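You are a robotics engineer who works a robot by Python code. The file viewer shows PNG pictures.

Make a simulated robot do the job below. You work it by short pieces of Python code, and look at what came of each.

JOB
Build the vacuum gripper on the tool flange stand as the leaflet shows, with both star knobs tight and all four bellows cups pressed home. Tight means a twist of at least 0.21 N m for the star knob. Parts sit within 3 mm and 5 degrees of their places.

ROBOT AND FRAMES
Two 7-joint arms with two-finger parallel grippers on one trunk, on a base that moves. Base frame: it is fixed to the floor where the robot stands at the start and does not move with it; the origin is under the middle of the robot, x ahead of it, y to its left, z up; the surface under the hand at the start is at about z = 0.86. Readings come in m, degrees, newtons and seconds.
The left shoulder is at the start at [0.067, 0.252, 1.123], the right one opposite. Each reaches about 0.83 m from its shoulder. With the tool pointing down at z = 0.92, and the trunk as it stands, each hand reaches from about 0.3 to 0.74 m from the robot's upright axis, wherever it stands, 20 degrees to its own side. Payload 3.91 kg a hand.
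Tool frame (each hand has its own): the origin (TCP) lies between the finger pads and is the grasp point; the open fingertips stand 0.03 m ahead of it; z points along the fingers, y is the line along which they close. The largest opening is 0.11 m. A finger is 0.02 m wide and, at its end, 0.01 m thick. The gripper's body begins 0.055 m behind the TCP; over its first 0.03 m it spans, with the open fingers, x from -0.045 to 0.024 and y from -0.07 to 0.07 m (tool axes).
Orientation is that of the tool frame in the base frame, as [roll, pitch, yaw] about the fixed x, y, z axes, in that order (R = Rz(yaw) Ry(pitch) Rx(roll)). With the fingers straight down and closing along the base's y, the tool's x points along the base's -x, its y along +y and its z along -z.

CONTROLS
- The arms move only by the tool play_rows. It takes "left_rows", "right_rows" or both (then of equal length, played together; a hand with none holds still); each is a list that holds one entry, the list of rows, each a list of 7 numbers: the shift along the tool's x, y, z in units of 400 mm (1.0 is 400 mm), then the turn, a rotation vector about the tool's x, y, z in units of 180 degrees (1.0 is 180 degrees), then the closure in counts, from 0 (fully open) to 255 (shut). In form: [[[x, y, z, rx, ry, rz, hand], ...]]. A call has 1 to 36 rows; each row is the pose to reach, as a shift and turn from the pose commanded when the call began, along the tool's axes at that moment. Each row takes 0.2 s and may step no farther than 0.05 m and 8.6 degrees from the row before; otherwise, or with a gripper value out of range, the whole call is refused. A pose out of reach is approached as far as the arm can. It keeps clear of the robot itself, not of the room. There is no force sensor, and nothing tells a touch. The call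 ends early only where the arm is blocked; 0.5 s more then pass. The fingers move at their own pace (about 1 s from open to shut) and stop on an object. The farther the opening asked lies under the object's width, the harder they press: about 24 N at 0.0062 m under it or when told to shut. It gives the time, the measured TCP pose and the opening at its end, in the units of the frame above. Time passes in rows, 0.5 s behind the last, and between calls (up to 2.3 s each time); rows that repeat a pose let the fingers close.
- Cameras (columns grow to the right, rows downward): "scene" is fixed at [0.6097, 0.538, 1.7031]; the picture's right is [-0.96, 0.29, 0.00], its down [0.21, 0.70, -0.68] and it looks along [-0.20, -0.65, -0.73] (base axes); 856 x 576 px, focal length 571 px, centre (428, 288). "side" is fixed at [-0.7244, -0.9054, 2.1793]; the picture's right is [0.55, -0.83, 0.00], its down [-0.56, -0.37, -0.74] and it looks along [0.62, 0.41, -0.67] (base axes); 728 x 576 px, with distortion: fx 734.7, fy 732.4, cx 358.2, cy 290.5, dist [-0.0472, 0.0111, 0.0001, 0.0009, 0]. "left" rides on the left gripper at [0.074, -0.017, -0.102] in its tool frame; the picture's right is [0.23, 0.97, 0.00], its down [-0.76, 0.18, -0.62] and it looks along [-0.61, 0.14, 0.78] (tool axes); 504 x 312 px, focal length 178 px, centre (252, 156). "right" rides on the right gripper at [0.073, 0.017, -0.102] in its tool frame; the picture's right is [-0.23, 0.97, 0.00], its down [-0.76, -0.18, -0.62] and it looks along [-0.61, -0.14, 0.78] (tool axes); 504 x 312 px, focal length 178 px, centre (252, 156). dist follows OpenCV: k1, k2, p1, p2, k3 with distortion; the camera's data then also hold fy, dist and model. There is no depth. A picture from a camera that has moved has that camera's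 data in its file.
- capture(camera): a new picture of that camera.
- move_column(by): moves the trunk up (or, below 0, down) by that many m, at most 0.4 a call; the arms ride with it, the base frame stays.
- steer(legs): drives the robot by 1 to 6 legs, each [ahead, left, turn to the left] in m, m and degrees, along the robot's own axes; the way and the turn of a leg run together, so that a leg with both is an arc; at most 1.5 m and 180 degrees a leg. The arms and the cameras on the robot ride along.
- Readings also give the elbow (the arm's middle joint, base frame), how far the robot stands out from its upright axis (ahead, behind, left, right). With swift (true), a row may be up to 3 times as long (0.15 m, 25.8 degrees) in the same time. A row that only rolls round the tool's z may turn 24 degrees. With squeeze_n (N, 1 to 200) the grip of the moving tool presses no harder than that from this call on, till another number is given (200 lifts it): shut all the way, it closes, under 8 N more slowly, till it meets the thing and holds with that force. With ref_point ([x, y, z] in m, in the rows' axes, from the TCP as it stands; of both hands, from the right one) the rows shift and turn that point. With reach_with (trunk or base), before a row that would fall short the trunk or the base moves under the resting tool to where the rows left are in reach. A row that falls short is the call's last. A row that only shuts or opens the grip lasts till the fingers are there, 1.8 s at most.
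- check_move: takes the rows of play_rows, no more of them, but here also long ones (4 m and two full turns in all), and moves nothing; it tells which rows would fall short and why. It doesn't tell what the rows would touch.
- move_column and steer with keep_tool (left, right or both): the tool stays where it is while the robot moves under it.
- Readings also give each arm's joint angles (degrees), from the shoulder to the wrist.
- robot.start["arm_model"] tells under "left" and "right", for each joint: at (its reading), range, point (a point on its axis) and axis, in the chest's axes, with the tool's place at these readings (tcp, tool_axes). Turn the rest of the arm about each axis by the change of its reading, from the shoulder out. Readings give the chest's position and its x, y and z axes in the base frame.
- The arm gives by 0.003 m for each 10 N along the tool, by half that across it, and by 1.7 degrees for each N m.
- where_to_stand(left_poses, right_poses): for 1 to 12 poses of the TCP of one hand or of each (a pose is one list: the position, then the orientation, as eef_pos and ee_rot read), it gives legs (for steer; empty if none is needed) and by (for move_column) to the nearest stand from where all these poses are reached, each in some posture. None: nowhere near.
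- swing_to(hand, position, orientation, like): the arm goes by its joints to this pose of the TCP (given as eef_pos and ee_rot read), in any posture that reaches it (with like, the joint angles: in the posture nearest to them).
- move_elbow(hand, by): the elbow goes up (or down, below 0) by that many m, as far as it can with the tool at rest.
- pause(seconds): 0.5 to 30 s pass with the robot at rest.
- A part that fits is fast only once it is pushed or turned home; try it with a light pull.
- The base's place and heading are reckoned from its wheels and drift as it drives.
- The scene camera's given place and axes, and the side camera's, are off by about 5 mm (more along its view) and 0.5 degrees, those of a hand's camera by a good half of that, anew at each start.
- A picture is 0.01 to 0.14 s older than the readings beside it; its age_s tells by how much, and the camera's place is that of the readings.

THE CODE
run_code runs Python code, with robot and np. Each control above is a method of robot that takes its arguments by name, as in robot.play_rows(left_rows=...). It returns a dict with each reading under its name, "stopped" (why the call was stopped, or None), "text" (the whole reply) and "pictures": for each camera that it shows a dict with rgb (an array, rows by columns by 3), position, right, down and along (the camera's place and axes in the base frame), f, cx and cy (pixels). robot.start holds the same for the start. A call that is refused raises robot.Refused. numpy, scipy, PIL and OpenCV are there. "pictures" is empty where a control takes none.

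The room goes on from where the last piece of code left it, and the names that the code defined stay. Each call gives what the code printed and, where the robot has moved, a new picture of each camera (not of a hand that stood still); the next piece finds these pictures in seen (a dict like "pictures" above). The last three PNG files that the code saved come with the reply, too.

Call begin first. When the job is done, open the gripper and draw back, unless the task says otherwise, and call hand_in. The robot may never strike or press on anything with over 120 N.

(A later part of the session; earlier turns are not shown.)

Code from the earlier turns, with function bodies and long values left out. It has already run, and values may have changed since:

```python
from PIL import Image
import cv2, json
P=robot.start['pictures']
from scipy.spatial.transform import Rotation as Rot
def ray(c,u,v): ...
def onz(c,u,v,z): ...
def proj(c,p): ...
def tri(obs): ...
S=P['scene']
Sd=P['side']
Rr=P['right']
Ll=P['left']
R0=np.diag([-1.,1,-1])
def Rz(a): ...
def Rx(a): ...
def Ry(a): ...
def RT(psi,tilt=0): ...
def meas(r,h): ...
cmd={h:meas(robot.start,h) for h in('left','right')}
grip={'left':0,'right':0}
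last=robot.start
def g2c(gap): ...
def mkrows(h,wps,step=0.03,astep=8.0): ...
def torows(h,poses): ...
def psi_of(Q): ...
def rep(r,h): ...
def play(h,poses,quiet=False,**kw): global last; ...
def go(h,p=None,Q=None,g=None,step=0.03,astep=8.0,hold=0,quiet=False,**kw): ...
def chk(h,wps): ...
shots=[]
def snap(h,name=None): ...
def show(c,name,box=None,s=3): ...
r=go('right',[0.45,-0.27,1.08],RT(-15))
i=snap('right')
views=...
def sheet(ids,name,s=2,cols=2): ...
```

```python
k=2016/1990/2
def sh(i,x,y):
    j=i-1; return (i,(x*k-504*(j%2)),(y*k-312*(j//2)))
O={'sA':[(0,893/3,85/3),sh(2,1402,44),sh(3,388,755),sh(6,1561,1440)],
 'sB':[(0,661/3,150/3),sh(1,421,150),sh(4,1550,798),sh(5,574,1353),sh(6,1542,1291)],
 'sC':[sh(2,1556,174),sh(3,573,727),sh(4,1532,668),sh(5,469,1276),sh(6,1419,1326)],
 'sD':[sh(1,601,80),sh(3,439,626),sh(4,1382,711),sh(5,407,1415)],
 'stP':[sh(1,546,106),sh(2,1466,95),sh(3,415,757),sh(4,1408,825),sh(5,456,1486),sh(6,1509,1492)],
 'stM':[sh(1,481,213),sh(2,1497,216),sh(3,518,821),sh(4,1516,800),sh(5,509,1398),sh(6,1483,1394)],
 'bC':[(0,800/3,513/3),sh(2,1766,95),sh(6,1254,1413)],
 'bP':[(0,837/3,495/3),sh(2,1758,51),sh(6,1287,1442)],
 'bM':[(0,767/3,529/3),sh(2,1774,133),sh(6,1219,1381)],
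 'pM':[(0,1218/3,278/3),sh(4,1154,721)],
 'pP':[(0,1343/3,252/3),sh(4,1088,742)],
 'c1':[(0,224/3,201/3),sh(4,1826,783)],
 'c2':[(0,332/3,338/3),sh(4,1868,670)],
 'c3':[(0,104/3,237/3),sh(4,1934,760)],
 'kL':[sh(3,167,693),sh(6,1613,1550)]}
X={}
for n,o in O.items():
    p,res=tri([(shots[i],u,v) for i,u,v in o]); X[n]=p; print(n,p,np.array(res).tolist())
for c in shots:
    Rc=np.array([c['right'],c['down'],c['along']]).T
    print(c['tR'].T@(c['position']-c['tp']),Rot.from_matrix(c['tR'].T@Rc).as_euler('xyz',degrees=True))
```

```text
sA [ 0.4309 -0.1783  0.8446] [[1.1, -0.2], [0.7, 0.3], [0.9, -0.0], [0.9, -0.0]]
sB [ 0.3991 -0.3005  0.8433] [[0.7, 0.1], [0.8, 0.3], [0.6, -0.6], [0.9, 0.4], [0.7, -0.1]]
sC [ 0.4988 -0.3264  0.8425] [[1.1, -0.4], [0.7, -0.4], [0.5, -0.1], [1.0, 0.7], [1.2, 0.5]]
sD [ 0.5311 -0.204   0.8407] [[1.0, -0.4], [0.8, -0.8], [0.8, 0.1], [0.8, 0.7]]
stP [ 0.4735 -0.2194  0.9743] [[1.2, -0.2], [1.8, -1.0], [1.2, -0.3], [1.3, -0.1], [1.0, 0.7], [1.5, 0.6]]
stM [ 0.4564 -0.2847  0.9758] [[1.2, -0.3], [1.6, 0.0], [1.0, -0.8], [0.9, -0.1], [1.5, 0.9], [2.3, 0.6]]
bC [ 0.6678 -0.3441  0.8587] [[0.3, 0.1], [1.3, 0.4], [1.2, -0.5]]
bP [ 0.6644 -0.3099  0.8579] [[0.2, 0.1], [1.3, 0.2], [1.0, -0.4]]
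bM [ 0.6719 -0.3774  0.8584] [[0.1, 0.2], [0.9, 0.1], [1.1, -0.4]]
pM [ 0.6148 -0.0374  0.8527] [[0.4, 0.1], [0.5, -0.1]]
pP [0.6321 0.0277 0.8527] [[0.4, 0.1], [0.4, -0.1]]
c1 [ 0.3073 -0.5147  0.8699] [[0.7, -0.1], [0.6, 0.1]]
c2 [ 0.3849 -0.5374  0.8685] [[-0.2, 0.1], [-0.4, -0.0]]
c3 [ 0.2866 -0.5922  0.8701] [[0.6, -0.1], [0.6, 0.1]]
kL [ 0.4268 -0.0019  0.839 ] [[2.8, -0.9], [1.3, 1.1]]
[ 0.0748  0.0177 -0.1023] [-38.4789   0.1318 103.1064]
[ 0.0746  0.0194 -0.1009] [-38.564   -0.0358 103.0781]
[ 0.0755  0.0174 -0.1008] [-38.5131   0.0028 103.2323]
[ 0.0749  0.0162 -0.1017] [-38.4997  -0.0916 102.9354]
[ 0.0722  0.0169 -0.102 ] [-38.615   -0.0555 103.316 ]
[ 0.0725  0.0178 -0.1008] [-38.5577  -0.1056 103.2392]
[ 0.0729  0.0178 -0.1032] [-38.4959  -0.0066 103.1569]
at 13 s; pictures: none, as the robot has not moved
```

```python
cps=[([0.45,-0.27,1.08],-15)]+views
for c,(p,ps) in zip(shots,cps):
    c['cp'],c['cR']=np.array(p),RT(ps)
    Rc=np.array([c['right'],c['down'],c['along']]).T
    print(c['cR'].T@(c['position']-c['cp']),Rot.from_matrix(c['cR'].T@Rc).as_euler('xyz',degrees=True),(c['tp']-c['cp'])*1e3)
r=robot.capture(camera='right');print(r['text'],r.keys(),r['pictures']['right']['position'],shots[-1]['position'])
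def snap(h):
    r=robot.capture(camera=h); c=dict(r['pictures'][h]); c['cam']=h
    if h in('left','right'):
        c['tp'],c['tR']=meas(r if h+'_eef_pos' in r else last,h); c['cp'],c['cR']=cmd[h]
    shots.append(c); return len(shots)-1
go('right',[0.46,-0.27,1.08],RT(-195))
go('right',[0.46,-0.27,1.08],RT(-105))
for p,ps in [([0.56,-0.33,1.08],-105),([0.40,-0.36,1.08],-105),([0.36,-0.50,1.03],-105),([0.44,-0.30,1.18],-105),([0.50,-0.15,1.08],-105),([0.53,-0.03,1.03],-105)]:
    go('right',p,RT(ps),hold=2); snap('right')
sheet([7,8,9,10,11,12],'a.png',s=1.5)
```

```text
[ 0.0737  0.0185 -0.1016] [-38.3522  -0.2058 103.1058] [ 0.8  0.  -0.9]
[ 0.0742  0.0191 -0.102 ] [-38.684   -0.1105 103.2784] [-0.4 -0.8  1.3]
[ 0.0747  0.0177 -0.1021] [-38.536   -0.0945 103.6323] [-0.6 -0.5  1.3]
[ 0.0738  0.0168 -0.1028] [-38.4773   0.0058 103.2354] [-0.7 -0.8  1.1]
[ 0.0735  0.0175 -0.1029] [-38.5177  -0.0786 103.3159] [ 1.3 -0.9  0.8]
[ 0.0733  0.0171 -0.1023] [-38.4375  -0.0312 103.5391] [ 1.3 -0.4  1.3]
[ 0.0732  0.0169 -0.1042] [-38.5187  -0.104  103.557 ] [ 1.4 -0.8  1. ]
taken dict_keys(['stopped', 'text', 'taken', 'pictures']) [ 0.4247 -0.3363  1.1842] [ 0.4247 -0.3363  1.1842]
t=15.4 right p=[ 0.4612 -0.2707  1.081 ] psi=164.8 err_mm=[ 1.2 -0.7  1. ] rerr=[-0.05 -0.19 -0.2 ] gap=0.1099 j=[-12. 132.  52. 109. -60.  83.  64.] 
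t=18.1 right p=[ 0.4608 -0.2704  1.0809] psi=-105.0 err_mm=[ 0.8 -0.4  0.9] rerr=[ 0.04 -0.22 -0.  ] gap=0.1099 j=[-20. 129.  63. 109. -64.  88. -23.] 
t=19.4 right p=[ 0.5602 -0.3312  1.0799] psi=-105.1 err_mm=[ 0.2 -1.2 -0.1] rerr=[ 0.07 -0.12 -0.1 ] gap=0.1099 j=[-29. 135.  63.  83. -67.  91. -43.] 
t=21.2 right p=[ 0.3991 -0.359   1.0804] psi=-105.1 err_mm=[-0.9  1.   0.4] rerr=[ 0.04 -0.22 -0.1 ] gap=0.1099 j=[-13. 110.  60. 119. -68.  98. -29.] 
t=23.0 right p=[ 0.3603 -0.5005  1.0294] psi=-105.1 err_mm=[ 0.3 -0.5 -0.6] rerr=[ 0.04 -0.22 -0.1 ] gap=0.1099 j=[ -8.  86.  56. 115. -84. 109. -52.] 
t=25.7 right p=[ 0.4395 -0.2987  1.1804] psi=-105.1 err_mm=[-0.5  1.3  0.4] rerr=[ 0.07 -0.12 -0.1 ] gap=0.1099 j=[-11. 128.  67. 102. -57. 102. -28.] 
t=27.8 right p=[ 0.5018 -0.1499  1.0811] psi=-105.1 err_mm=[1.8 0.1 1.1] rerr=[ 0.04 -0.22 -0.1 ] gap=0.1099 j=[-38. 147.  83.  97. -70.  94. -12.] 
t=28.4 right p=[ 0.5016 -0.1486  1.0801] psi=-105.1 err_mm=[ -28.4 -118.6   50.1] rerr=[ 0.04 -0.22 -0.1 ] gap=0.1099 j=[-44. 147.  90.  97. -73.  98. -10.]
at 28 s; pictures: scene, right, side, a.png
```

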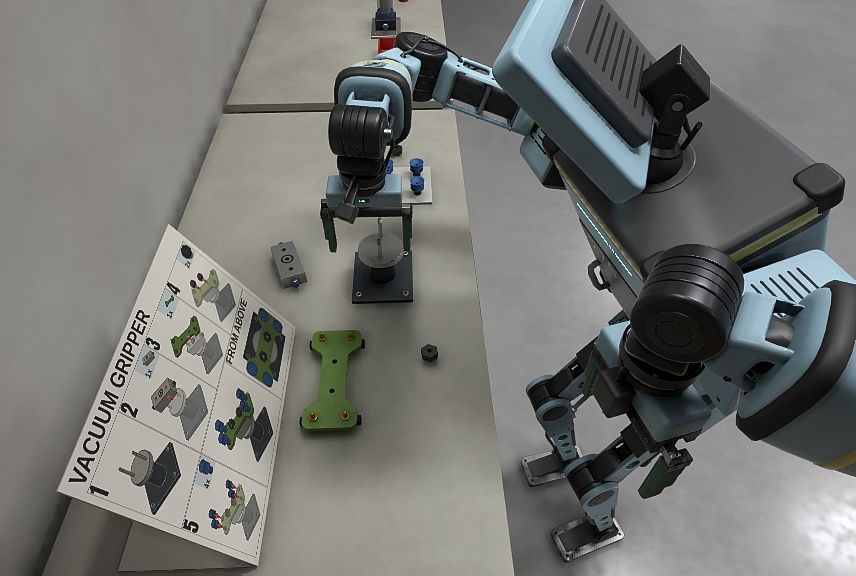

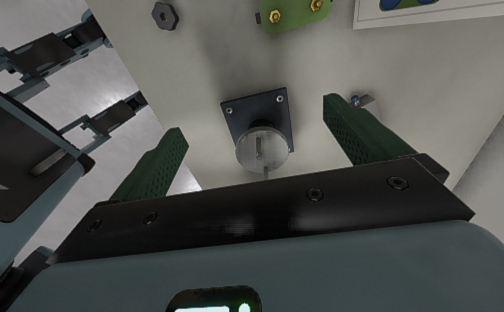

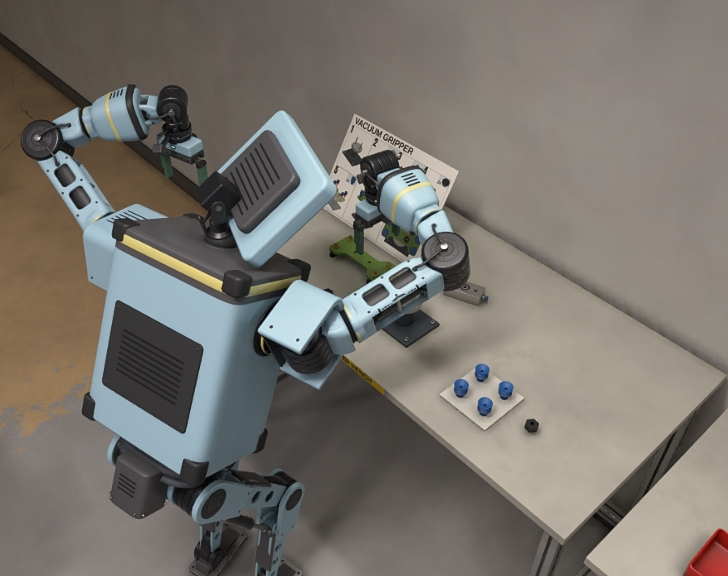

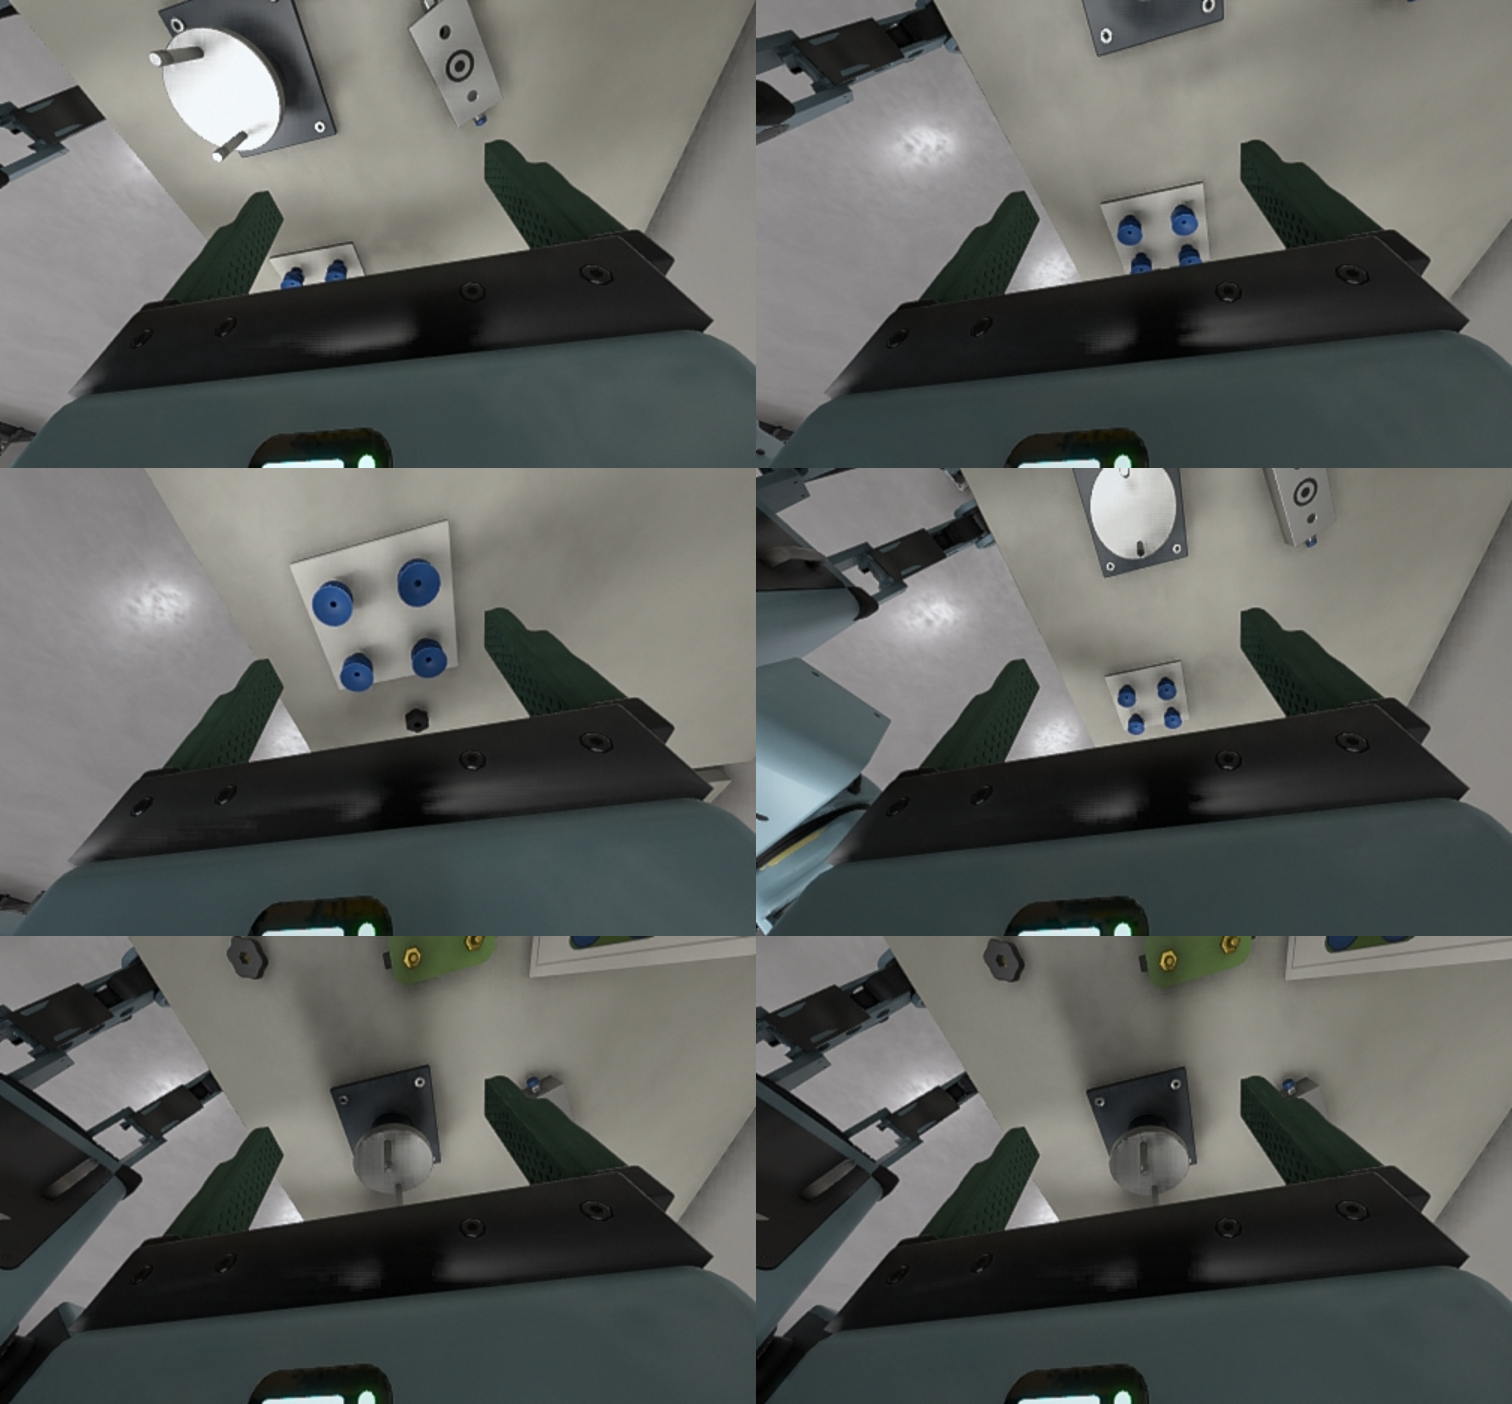

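```python
print(last['text']); print(last.keys())
def pose6(p,ps): return [*map(float,p),*map(float,Rot.from_matrix(RT(ps)).as_euler('xyz',degrees=True))]
ps=[pose6([0.60,-0.05,0.90],-105),pose6([0.60,-0.05,1.05],-105),pose6([0.43,-0.04,0.89],-105),pose6([0.64,-0.35,0.89],-85),pose6([0.46,-0.26,1.05],-105),pose6([0.46,-0.26,0.97],-105),pose6([0.32,-0.66,0.89],-105),pose6([0.30,-0.5,0.9],-105)]
print(robot.where_to_stand(right_poses=ps)['text'])
print(robot.where_to_stand(right_poses=ps[:6])['text'])
print(robot.where_to_stand(right_poses=ps[3:])['text'])
```

```text
time: 28.4
left_eef_pos: [0.3322, 0.3188, 1.1794]
left_ee_rot: [-179.9, 0.1, 180.0]
left_finger_gap: 0.1098
left_joint angles: [18.3, 119.5, 44.5, 121.0, -47.8, 99.3, -131.1]
left_elbow: [0.1163, 0.5329, 1.2963]
right_eef_pos: [0.5016, -0.1486, 1.0801]
right_ee_rot: [179.8, -0.1, 74.9]
right_finger_gap: 0.1099
right_joint angles: [-43.5, 146.6, 90.2, 96.9, -73.4, 98.2, -10.0]
right_elbow: [0.3462, -0.4102, 1.218]
right hand out of reach, approached as far as the arm can: row 1 (row 1: joint 2 at its end (1 is at the shoulder); short by 0.024 m and 0.0 degrees)
right joints allow a turn about the tool's z of: [180.0, -160.0]
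trunk travel left (down, up): [-0.388, 0.127]
robot x, y, heading: [-0.0016, 0.0049, 0.2]
stands out: [0.572, 0.296, 0.61, 0.474]
chest position: [0.048, 0.0002, 1.1321]
chest axes: [[0.8832, 0.0, -0.469], [0.0, 1.0, 0.0], [0.469, 0.0, 0.8832]]
dict_keys(['stopped', 'text', 'time', 'left_eef_pos', 'left_ee_rot', 'left_finger_gap', 'left_joint angles', 'left_elbow', 'right_eef_pos', 'right_ee_rot', 'right_finger_gap', 'right_joint angles', 'right_elbow', 'right hand out of reach, approached as far as the arm can', "right joints allow a turn about the tool's z of", 'trunk travel left (down, up)', 'robot x, y, heading', 'stands out', 'chest position', 'chest axes', 'pictures'])
legs: [[0.075, 0.0, 0.0]]
by: 0.0
legs: [[0.075, 0.0, 0.0]]
by: 0.0
legs: [[0.075, 0.0, 0.0]]
by: 0.0
at 28 s; pictures: scene, side
```

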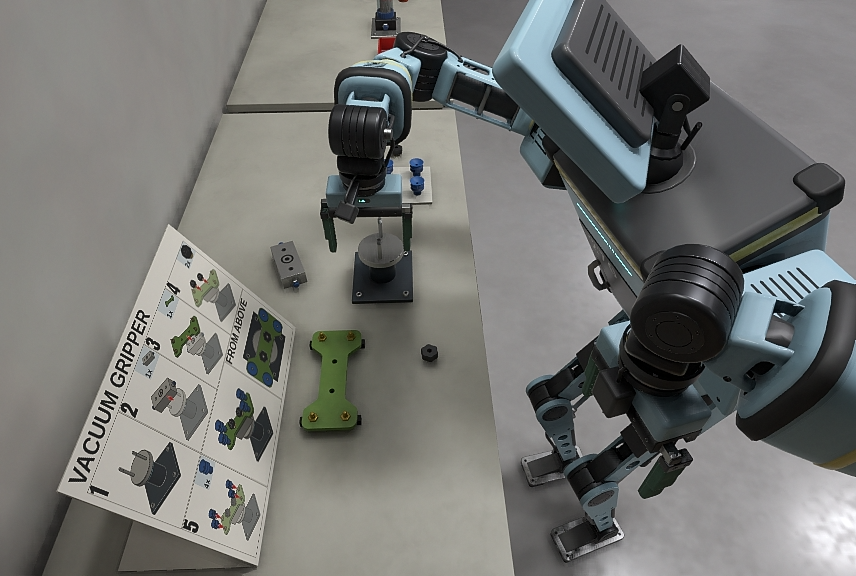

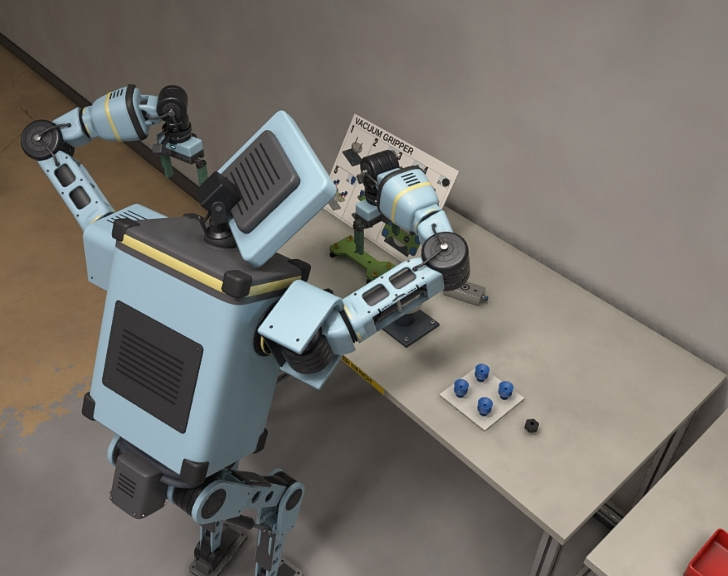

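```python
from scipy.optimize import least_squares
from scipy import ndimage as ndi
def sh2(i,x,y):
    j=i-7; return (i,x/1.5-504*(j%2),y/1.5-312*(j//2))
add={'sA':[sh2(7,177,24),sh2(11,343,1100),sh2(12,1100,1102)],'sB':[sh2(8,1106,35),sh2(10,1110,566)],'sC':[sh2(7,320,127),sh2(8,1208,5),sh2(10,1177,548)],'sD':[sh2(11,420,1082),sh2(12,1176,1084)],
'stP':[sh2(7,155,59)],'stM':[sh2(7,217,156)],'bC':[sh2(7,459,66),sh2(10,1305,492)],'bP':[sh2(7,445,33)],'bM':[sh2(7,472,96),sh2(10,1311,518)],
'c1':[sh2(8,1130,232),sh2(9,333,604),sh2(10,1126,697)],'c2':[sh2(8,1184,222),sh2(9,419,583),sh2(10,1167,690)],'c3':[sh2(9,357,675)],'kL':[sh2(11,245,959),sh2(12,1001,961)]}
for n in add: O[n]+=add[n]
O['c4']=[(0,224/3,363/3),sh2(9,429,660)]
O['kL']=[o for o in O['kL'] if o[0]!=6]
shots[12]['cp']=None
def gray(c): return c['rgb'].astype(float).mean(2)
def blob(c,u,v,r=3.0,dark=True,it=4):
    G=gray(c); U=8
    x0,y0=int(u)-10,int(v)-10
    Gp=np.pad(G,12,mode='edge')[y0+12:y0+33,x0+12:x0+33]
    Z=cv2.resize(Gp,None,fx=U,fy=U,interpolation=cv2.INTER_CUBIC)
    yy,xx=np.mgrid[:Z.shape[0],:Z.shape[1]]; xx=(xx+.5)/U+x0; yy=(yy+.5)/U+y0
    if not dark: Z=-Z
    for _ in range(it):
        m=(xx-u)**2+(yy-v)**2<r*r
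        lo=Z[m].min(); hi=np.percentile(Z[m],80); w=np.clip((lo+hi)/2-Z,0,None)*m
        u,v=(w*xx).sum()/w.sum(),(w*yy).sum()/w.sum()
    return u,v
O2={}
for n,o in O.items():
    O2[n]=[]
    for i,u,v in o:
        if n[0]=='s' and n[1]!='t': u2,v2=blob(shots[i],u,v,2.2)
        elif n[0] in 'cp' or n in('bP','bM'): u2,v2=blob(shots[i],u,v,4 if n[0]!='c' else 3)
        elif n=='bC': u2,v2=blob(shots[i],u,v,3)
        else: u2,v2=u,v
        if np.hypot(u2-u,v2-v)>1: print('far',n,i,u2-u,v2-v); u2,v2=u,v
        O2[n].append((i,u2,v2))
Rc0=Rot.from_euler('xyz',[-38.53,-0.04,103.15],degrees=True).as_matrix(); tc0=np.array([0.0738,0.0175,-0.102])
def camfrom(p,Q,mount):
    Rc=Q@Rot.from_rotvec(mount[3:6]).as_matrix()@Rc0
    return dict(position=p+Q@(tc0+mount[:3]),right=Rc[:,0],down=Rc[:,1],along=Rc[:,2],f=178.3,cx=252.,cy=156.)
def pose_from_cam(c):
    Rc=np.array([c['right'],c['down'],c['along']]).T; Q=Rot.from_matrix(Rc@Rc0.T).as_matrix(); return c['position']-Q@tc0,Q
names=list(O2)
for src in ['cmd','read','cam']:
    def ps(c):
        if src=='cam': return pose_from_cam(c)
        if src=='read' or c['cp'] is None: return c['tp'],c['tR']
        return c['cp'],c['cR']
    def res(x):
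        out=[]
        for k,n in enumerate(names):
            for i,u,v in O2[n]:
                out+=list(proj(camfrom(*ps(shots[i]),x[:6]),x[6+3*k:9+3*k])-[u,v])
        return np.r_[out,x[:3]/0.01,x[3:6]/0.02]
    x0=np.r_[np.zeros(6),np.concatenate([X.get(n,[0.36,-0.6,0.87]) for n in names])]
    s=least_squares(res,x0,loss='soft_l1',f_scale=0.5)
    print(src,np.sqrt(np.mean(s.fun**2)),s.x[:3]*1e3,np.degrees(s.x[3:6]))
    for k,n in enumerate(names): print('  ',n,s.x[6+3*k:9+3*k])
```

```text
far sA 7 -0.08096921316057148 1.2042645627614341
far bP 2 -0.5815325524700938 1.5871940001180924
far bP 7 -1.0643398697145585 -0.018446756462839886
far c1 4 1.0395941229318169 0.2775951931593994
far c2 4 -0.8602450362308218 0.7301039207744466
far c3 4 1.3353407352485078 0.22232222099233923
cmd 0.3641119986923294 [-10.9235  -0.737   -0.2877] [ 0.0662  0.5502 -0.0325]
   sA [ 0.4337 -0.189   0.8808]
   sB [ 0.4052 -0.2975  0.8794]
   sC [ 0.4943 -0.3207  0.8804]
   sD [ 0.5226 -0.212   0.8797]
   stP [ 0.4712 -0.2263  0.9984]
   stM [ 0.4565 -0.284   0.9992]
   bC [ 0.6437 -0.3337  0.8954]
   bP [ 0.6399 -0.3042  0.8955]
   bM [ 0.6465 -0.3637  0.8957]
   pM [ 0.5961 -0.0643  0.8906]
   pP [ 0.6112 -0.0071  0.891 ]
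   c1 [ 0.3228 -0.4915  0.9003]
   c2 [ 0.3932 -0.51    0.9012]
   c3 [ 0.3037 -0.5619  0.8991]
   kL [ 0.4319 -0.0376  0.8894]
   c4 [ 0.3744 -0.5798  0.9005]
read 0.450028507137837 [-8.3773  0.1627 -2.0046] [ 0.1187 -0.072  -0.0436]
   sA [ 0.4345 -0.19    0.8825]
   sB [ 0.406  -0.2978  0.8844]
   sC [ 0.4945 -0.3214  0.8851]
   sD [ 0.5234 -0.2136  0.8823]
   stP [ 0.4717 -0.2268  0.9996]
   stM [ 0.457  -0.285   1.0009]
   bC [ 0.644  -0.3351  0.8991]
   bP [ 0.6402 -0.3059  0.8987]
   bM [ 0.6459 -0.3648  0.9   ]
   pM [ 0.5976 -0.0639  0.8907]
   pP [ 0.6127 -0.0066  0.8911]
   c1 [ 0.3238 -0.492   0.9033]
   c2 [ 0.3943 -0.5105  0.9049]
   c3 [ 0.3048 -0.5627  0.9025]
   kL [ 0.4323 -0.0377  0.8888]
   c4 [ 0.3754 -0.5793  0.9047]
cam 0.4077239644864212 [-10.0819  -0.7289  -0.8174] [ 0.0003  0.3917 -0.1336]
   sA [ 0.4342 -0.1881  0.8809]
   sB [ 0.4054 -0.2971  0.8798]
   sC [ 0.4945 -0.3205  0.881 ]
   sD [ 0.5231 -0.2119  0.881 ]
   stP [ 0.4717 -0.2255  0.9991]
   stM [ 0.4569 -0.2834  0.9997]
   bC [ 0.6445 -0.334   0.8958]
   bP [ 0.6406 -0.3043  0.8959]
   bM [ 0.6471 -0.3644  0.8959]
   pM [ 0.5976 -0.0606  0.8868]
   pP [ 0.613  -0.0023  0.8869]
   c1 [ 0.3227 -0.4909  0.9011]
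   c2 [ 0.3931 -0.5096  0.9026]
   c3 [ 0.3042 -0.5605  0.9012]
   kL [ 0.4327 -0.0377  0.8902]
   c4 [ 0.3742 -0.5801  0.8998]
at 28 s; pictures: none, as the robot has not moved
```

```python
for m in [np.zeros(6),np.r_[-0.0105,-0.0007,-0.0005,np.radians([0.03,0.45,-0.07])]]:
    c=camfrom(np.zeros(3),np.eye(3),m)
    print([np.round(3*proj(c,[x,y,0.03])).tolist() for y in(-0.055,0.055) for x in(0.01,-0.01)])
def ps(c):
    if c['cp'] is None: return c['tp'],c['tR']
    return c['cp'],c['cR']
def res(x):
    out=[]
    for k,n in enumerate(names):
        for i,u,v in O2[n]:
            q=(proj(camfrom(*ps(shots[i]),x[:6]),x[10+3*k:13+3*k])-[252,156])/178.3
            q=q*(1+x[6]+x[7]*(q@q))*178.3+[252+x[8],156+x[9]]
            out+=list(q-[u,v])
    return np.r_[out,x[:3]/0.01,x[3:6]/0.02,x[8:10]/1]
x0=np.r_[np.zeros(10),np.concatenate([X.get(n,[0.36,-0.6,0.87]) for n in names])]
s=least_squares(res,x0,loss='soft_l1',f_scale=0.5)
print(np.sqrt(np.mean(s.fun**2)),s.x[:3]*1e3,np.degrees(s.x[3:6]),s.x[6:10])
for k,n in enumerate(names): print('  ',n,s.x[10+3*k:13+3*k])
show(shots[9],'a.png',(130,70,400,200),5)
```

```text
[[559.0, 395.0], [589.0, 450.0], [956.0, 310.0], [956.0, 378.0]]
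[[546.0, 365.0], [577.0, 425.0], [959.0, 273.0], [959.0, 347.0]]
0.35054623277327424 [-11.5854  -0.7928  -0.2825] [ 0.0649  0.5017 -0.0396] [-0.0089  0.0008  0.1298 -0.3035]
   sA [ 0.4337 -0.1889  0.8825]
   sB [ 0.4051 -0.2976  0.8808]
   sC [ 0.4943 -0.3207  0.882 ]
   sD [ 0.5227 -0.212   0.8814]
   stP [ 0.4712 -0.2265  1.    ]
   stM [ 0.4565 -0.284   1.0008]
   bC [ 0.6438 -0.3337  0.8976]
   bP [ 0.6398 -0.3043  0.8979]
   bM [ 0.6466 -0.3637  0.8978]
   pM [ 0.5962 -0.064   0.8923]
   pP [ 0.6112 -0.0069  0.8929]
   c1 [ 0.3228 -0.4914  0.9024]
   c2 [ 0.3932 -0.5098  0.9033]
   c3 [ 0.3037 -0.5618  0.901 ]
   kL [ 0.4319 -0.0376  0.8913]
   c4 [ 0.3743 -0.5791  0.9034]
at 28 s; pictures: a.png
```

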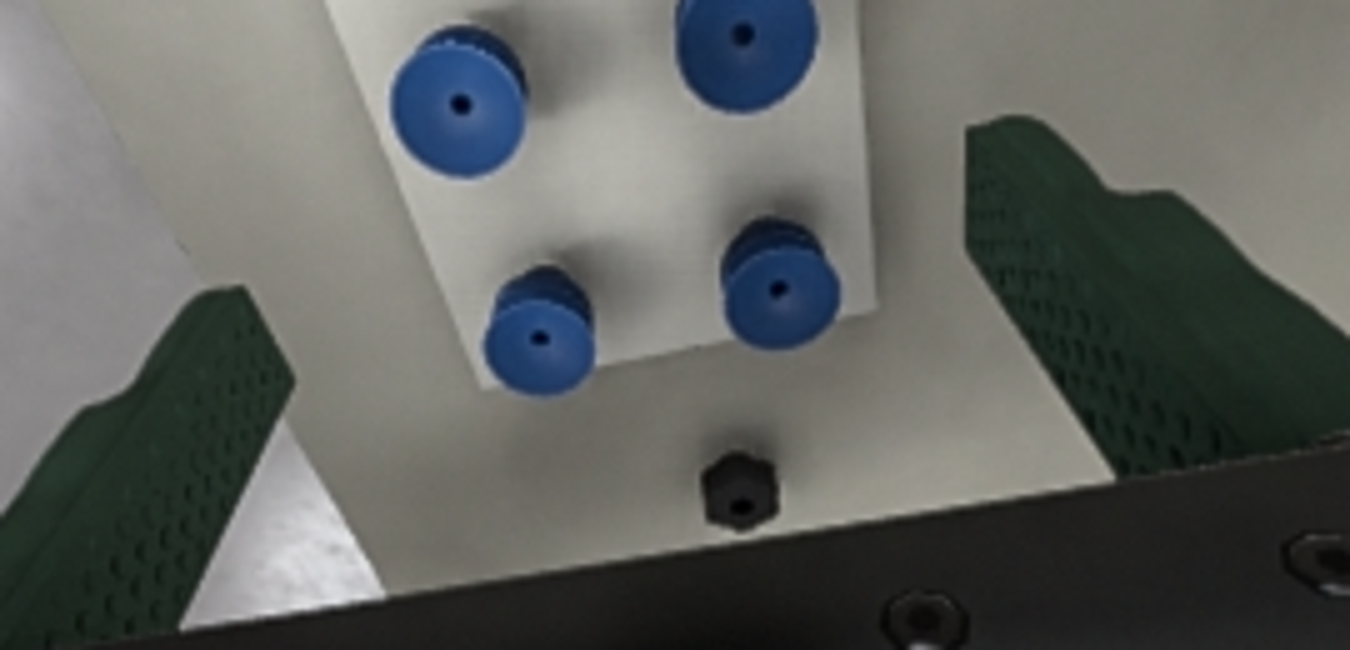

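```python
AM=robot.start['arm_model']
def fk(h,q):
    m=AM[h]; T=np.eye(4)
    for i in range(7):
        a=np.array(m['axis'][i],float);a/=np.linalg.norm(a);pt=np.array(m['point'][i]);Rm=Rot.from_rotvec(a*np.radians(q[i]-m['at'][i])).as_matrix()
        Ti=np.eye(4);Ti[:3,:3]=Rm;Ti[:3,3]=pt-Rm@pt;T=T@Ti
        if i==2: el=(T@np.r_[m['point'][3],1])[:3]
    return (T@np.r_[m['tcp'],1])[:3],T[:3,:3]@np.array(m['tool_axes']).T,el
Cp=np.array(last['chest position']);CR=np.array(last['chest axes']).T
p,Q,el=fk('right',last['right_joint angles']);print(Cp+CR@p,CR@Q,Cp+CR@el)
def ik(h,p,Q,base=(0,0,0),q0=None,dz=0):
    Rb=Rz(base[2]); cp=Rb@(np.array([0.0498,0,1.1327+dz]))+[base[0],base[1],0]; cR=Rb@CR
    pl=cR.T@(np.array(p)-cp);Ql=cR.T@Q; rg=np.array(AM[h]['range'],float); mid=rg.mean(1);hw=(rg[:,1]-rg[:,0])/2
    def f(q):
        a,b,_=fk(h,q); return np.r_[(a-pl)*1000,np.degrees(Rot.from_matrix(b@Ql.T).as_rotvec())*3,((q-mid)/hw)**3*0.5]
    s=least_squares(f,np.array(q0 if q0 is not None else [-10,120,50,100,-60,85,-30.]),bounds=(rg[:,0],rg[:,1]),max_nfev=60)
    return s.x,np.linalg.norm(s.fun[:6])
T={'plate':([0.604,-0.035,0.90],-105),'plateUp':([0.604,-0.035,1.04],-105),'kL':([0.432,-0.037,0.90],-105),'block':([0.644,-0.334,0.90],-84),'stand':([0.464,-0.255,1.06],-105),'standlo':([0.464,-0.255,0.97],-105),'kR':([0.32,-0.66,0.9],-105),'cup':([0.30,-0.56,0.91],-105),'cupHi':([0.30,-0.56,1.04],-105)}
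for base in [(0.075,0,0),(0.08,0.15,0),(0.08,0.05,15),(0.1,0.2,-15)]:
    print(base)
    for n,(p,a) in T.items():
        q,e=ik('right',p,RT(a),base);print('  ',n,np.round(q),round(e,1))
```

```text
[ 0.5004 -0.1481  1.0795] [[ 0.2633  0.9647  0.0031]
 [ 0.9648 -0.2633  0.0012]
 [ 0.002   0.0027 -1.    ]] [ 0.3447 -0.41    1.2163]
(0.075, 0, 0)
   plate [-66. 147.  88. 104. -96.  71.  -3.] 68.0
   plateUp [-49. 147.  90. 103. -80.  77.  -4.] 70.5
   kL [-66. 147.  87. 129. -97.  78.  21.] 42.2
   block [-41. 136.  51.  86. -72.  68. -63.] 0.0
   stand [ -9. 127.  52. 126. -61.  80. -15.] 0.0
   standlo [-20. 126.  48. 130. -75.  71. -10.] 0.0
   kR [ -37.   62.   72.  103. -100.   97.  -89.] 0.0
   cup [-41.  56.  75. 126. -98.  99. -72.] 0.0
   cupHi [-47.  63. 102. 122. -82. 115. -68.] 0.0
(0.08, 0.15, 0)
   plate [-47. 145.  63.  99. -80.  71. -16.] 0.0
   plateUp [-33. 145.  68.  96. -67.  84. -20.] 0.0
   kL [-38. 136.  56. 137. -90.  66.  12.] 0.0
   block [-36. 128.  39.  73. -65.  67. -87.] 0.0
   stand [ 24. 118.  11. 120. -62.  81. -43.] 0.0
   standlo [ 13. 110.  11. 124. -76.  75. -38.] 0.0
   kR [ -26.   76.   63.   60. -101.   93. -117.] 0.0
   cup [ -38.   62.   76.   93. -101.   98.  -99.] 0.0
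   cupHi [-46.  68. 101.  90. -96. 115. -98.] 0.0
(0.08, 0.05, 15)
   plate [-41. 138.  57. 109. -81.  68.   1.] 0.0
   plateUp [-27. 138.  63. 107. -66.  81.  -4.] 0.0
   kL [-39. 137.  58. 142. -92.  67.  35.] 0.0
   block [ -7. 112.  13.  99. -75.  65. -67.] 0.0
   stand [ 54. 119. -12. 136. -60.  82. -25.] 0.0
   standlo [-22.  81.  61. 142. -85. 101. -15.] 0.0
   kR [ -46.   44.   85.   89. -102.   97. -107.] 0.0
   cup [-49.  33.  86. 115. -99.  98. -92.] 0.0
   cupHi [-59.  37. 109. 112. -84. 110. -90.] 0.0
(0.1, 0.2, -15)
   plate [-66. 147.  89.  98. -95.  79. -25.] 36.4
   plateUp [-49. 147.  90.  96. -80.  86. -26.] 40.0
   kL [-44. 143.  63. 128. -88.  69.  -2.] 0.0
   block [-56. 147.  67.  48. -73.  79. -99.] 0.0
   stand [ -9. 125.  43. 106. -63.  82. -52.] 0.0
   standlo [-19. 123.  41. 111. -72.  73. -49.] 0.0
   kR [ -49.  120.   21.   23.  -33.   77. -138.] 0.0
   cup [  19.   96.   -3.   77.  -82.   80. -103.] 0.0
   cupHi [  25.  104.    2.   74.  -76.   93. -105.] 0.0
at 28 s; pictures: none, as the robot has not moved
```

```python
c=shots[6]
for z in(0,0.2,0.4): print(z,[onz(c,u,v,z) for u,v in[(434,132),(423,160),(470,208),(503,125)]])
c=shots[3]
for z in(0,0.2,0.4): print(z,[onz(c,u,v,z) for u,v in[(57,118),(63,168),(0,97)]])
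def play(h,poses,quiet=False,**kw):
    global last
    while poses:
        n=0;Q0=cmd[h][1];acc=0;Qa=Q0
        for p,Q,g in poses[:36]:
            acc+=np.degrees(Rot.from_matrix(Qa.T@Q).magnitude());Qa=Q
            if acc>172:break
            n+=1
        ch,poses=poses[:n],poses[n:]
        r=robot.play_rows(**{h+'_rows':[torows(h,ch)]},**kw); last=r
        cmd[h]=(ch[-1][0],ch[-1][1]); grip[h]=ch[-1][2]
        if r['stopped'] or any('out of reach' in k for k in r):
            rep(r,h);print(r['text']); cmd[h]=meas(r,h); raise RuntimeError('stopped')
    if not quiet: rep(r,h)
    return r
cmd['right']=(np.array([0.5015,-0.149,1.080]),RT(-105))
go('right',[0.49,-0.20,1.10],hold=2)
go('right',[0.46,-0.33,1.12],hold=2)
```

```text
0 [array([-0.4591,  0.9481,  0.    ]), array([-0.3981,  1.2321,  0.    ]), array([-0.8836,  2.2778,  0.    ]), array([-0.9042,  1.1213,  0.    ])]
0.2 [array([-0.3098,  0.7312,  0.2   ]), array([-0.2591,  0.9672,  0.2   ]), array([-0.6626,  1.8363,  0.2   ]), array([-0.6798,  0.8752,  0.2   ])]
0.4 [array([-0.1606,  0.5143,  0.4   ]), array([-0.1202,  0.7023,  0.4   ]), array([-0.4417,  1.3948,  0.4   ]), array([-0.4553,  0.629 ,  0.4   ])]
0 [array([-0.4386,  0.9355,  0.    ]), array([-0.9872,  1.0617,  0.    ]), array([-0.3713,  1.2458,  0.    ])]
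0.2 [array([-0.2744,  0.7355,  0.2   ]), array([-0.7303,  0.8403,  0.2   ]), array([-0.2185,  0.9933,  0.2   ])]
0.4 [array([-0.1102,  0.5354,  0.4   ]), array([-0.4733,  0.6189,  0.4   ]), array([-0.0657,  0.7407,  0.4   ])]
t=29.4 right p=[ 0.4892 -0.1983  1.0991] psi=-105.1 err_mm=[-0.8  1.7 -0.9] rerr=[ 0.04 -0.22 -0.1 ] gap=0.1099 j=[-38. 139.  87. 100. -70.  99. -14.] 
t=30.9 right p=[ 0.4591 -0.3296  1.1186] psi=-105.1 err_mm=[-0.9  0.4 -1.4] rerr=[ 0.07 -0.12 -0.1 ] gap=0.1099 j=[-28. 121.  79. 104. -69. 103. -29.]
at 31 s; pictures: scene, right, side
```

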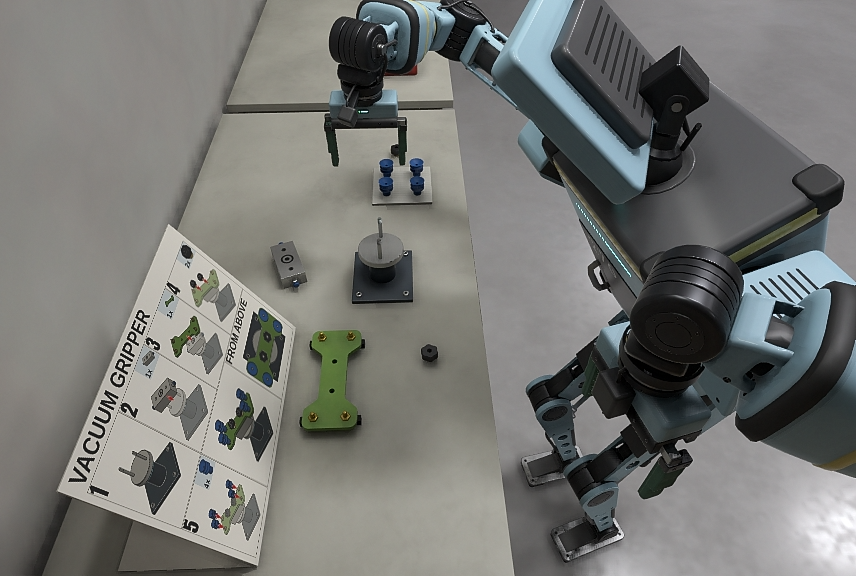

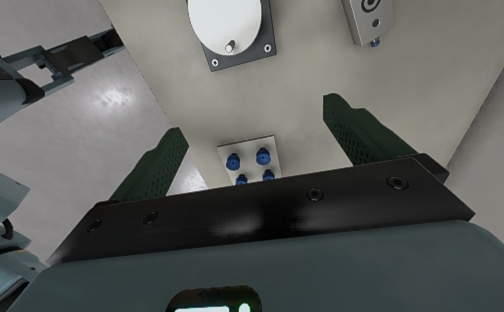

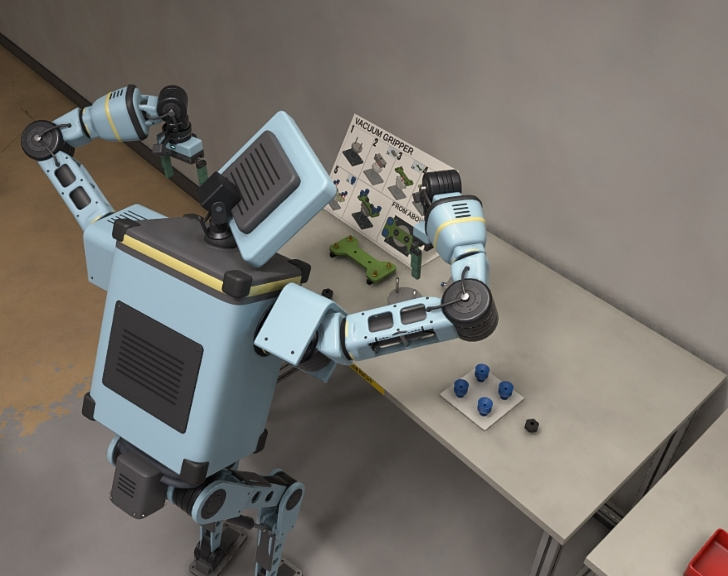

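```python
r=robot.steer(legs=[[0.08,0.17,0]]); last=r; print(r['text'])
```

```text
time: 33.4
left_eef_pos: [0.412, 0.4922, 1.1784]
left_ee_rot: [-179.9, 0.1, -179.9]
left_finger_gap: 0.1098
left_joint angles: [18.4, 119.5, 44.5, 120.9, -47.7, 99.5, -131.1]
left_elbow: [0.1993, 0.7011, 1.2963]
right_eef_pos: [0.5397, -0.1571, 1.1188]
right_ee_rot: [179.8, -0.1, 74.9]
right_finger_gap: 0.1099
right_joint angles: [-28.0, 120.8, 78.9, 104.3, -68.7, 103.2, -28.8]
right_elbow: [0.3127, -0.3527, 1.2264]
trunk travel left (down, up): [-0.386, 0.128]
robot x, y, heading: [0.0785, 0.1708, 0.2]
stands out: [0.53, 0.296, 0.61, 0.594]
chest position: [0.1299, 0.1708, 1.1313]
chest axes: [[0.8824, 0.0012, -0.4706], [-0.0015, 1.0, -0.0003], [0.4706, 0.001, 0.8824]]
at 33 s; pictures: scene, right, left, side
```

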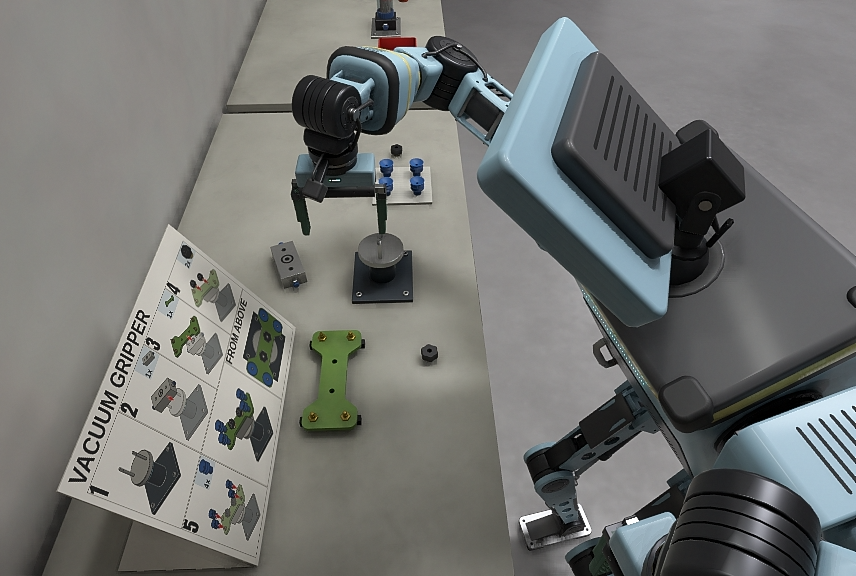

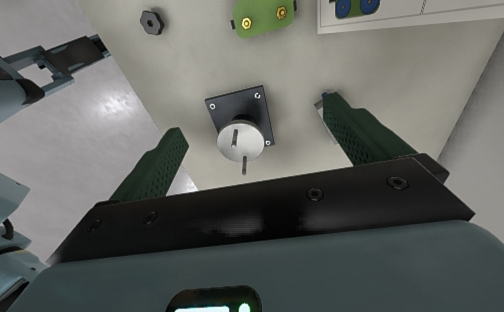

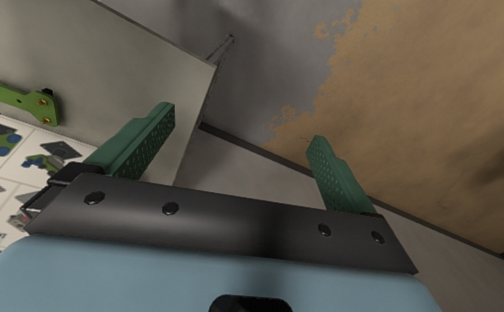

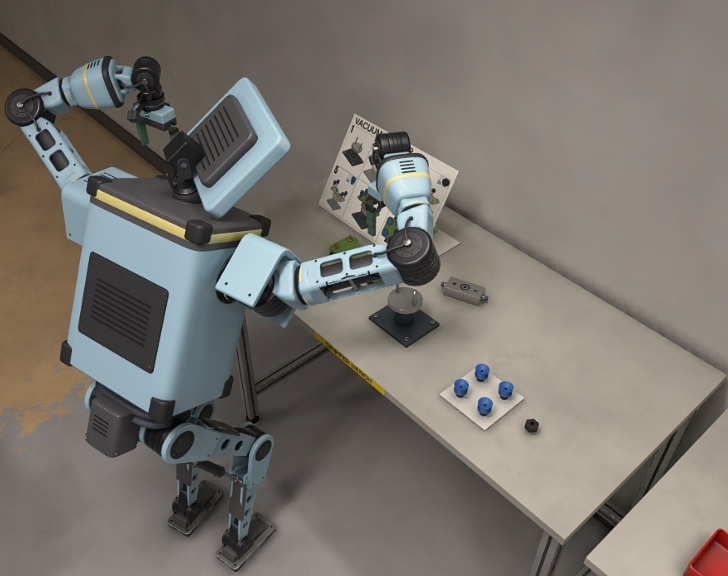

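```python
cmd['right']=(np.array([0.5397,-0.1571,1.1188]),RT(-104.95))
cmd['left']=meas(last,'left')
errs=[]
def view(p,ps,tilt=0,h='right'):
    r=go(h,p,RT(ps,tilt),hold=2); i=snap(h); c=shots[i]; errs.append(np.r_[c['tp']-c['cp'],Rot.from_matrix(c['tR']@c['cR'].T).as_rotvec()]); return i
n0=len(shots)
view([0.47,-0.23,1.07],-105)
view([0.46,-0.27,1.07],-105,-20)
view([0.47,-0.20,1.07],-105,18)
view([0.47,-0.25,1.06],-15,0)
view([0.47,-0.25,1.06],-60,0)
view([0.465,-0.255,1.055],-150,0)
print(n0,np.mean(errs,0))
sheet(range(n0,n0+6),'a.png',s=1.5)
```

```text
t=34.8 right p=[ 0.4699 -0.2307  1.0687] psi=-105.1 err_mm=[-0.1 -0.7 -1.3] rerr=[ 0.02 -0.32 -0.1 ] gap=0.1099 j=[-26. 101.  75. 118. -74. 105. -34.] 
t=36.0 right p=[ 0.4588 -0.2707  1.0703] psi=-105.1 err_mm=[-1.2 -0.7  0.3] rerr=[ 0.41 -0.01 -0.13] gap=0.1099 j=[-16. 105.  62. 120. -83. 115. -35.] 
t=37.4 right p=[ 0.4708 -0.1992  1.0704] psi=-105.1 err_mm=[0.8 0.8 0.4] rerr=[ 0.02 -0.3  -0.19] gap=0.1099 j=[-13.  97.  62. 119. -64.  91. -37.] 
t=40.3 right p=[ 0.47   -0.2498  1.0601] psi=-15.2 err_mm=[0.  0.2 0.1] rerr=[ 0.21 -0.37 -0.2 ] gap=0.1099 j=[ -12.  100.   59.  117.  -75.  102. -128.] 
t=42.1 right p=[ 0.4702 -0.2502  1.0604] psi=-60.2 err_mm=[ 0.2 -0.2  0.4] rerr=[-0.04 -0.14 -0.2 ] gap=0.1099 j=[-16. 100.  62. 117. -75. 103. -83.] 
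t=45.0 right p=[ 0.4659 -0.2551  1.0548] psi=-150.3 err_mm=[ 0.9 -0.1 -0.2] rerr=[ 0.05 -0.09 -0.3 ] gap=0.1099 j=[ -9.  99.  56. 118. -75. 103.   6.] 
13 [ 0.0001 -0.0001 -0.0001  0.002  -0.0036 -0.0033]
at 45 s; pictures: scene, right, side, a.png
```

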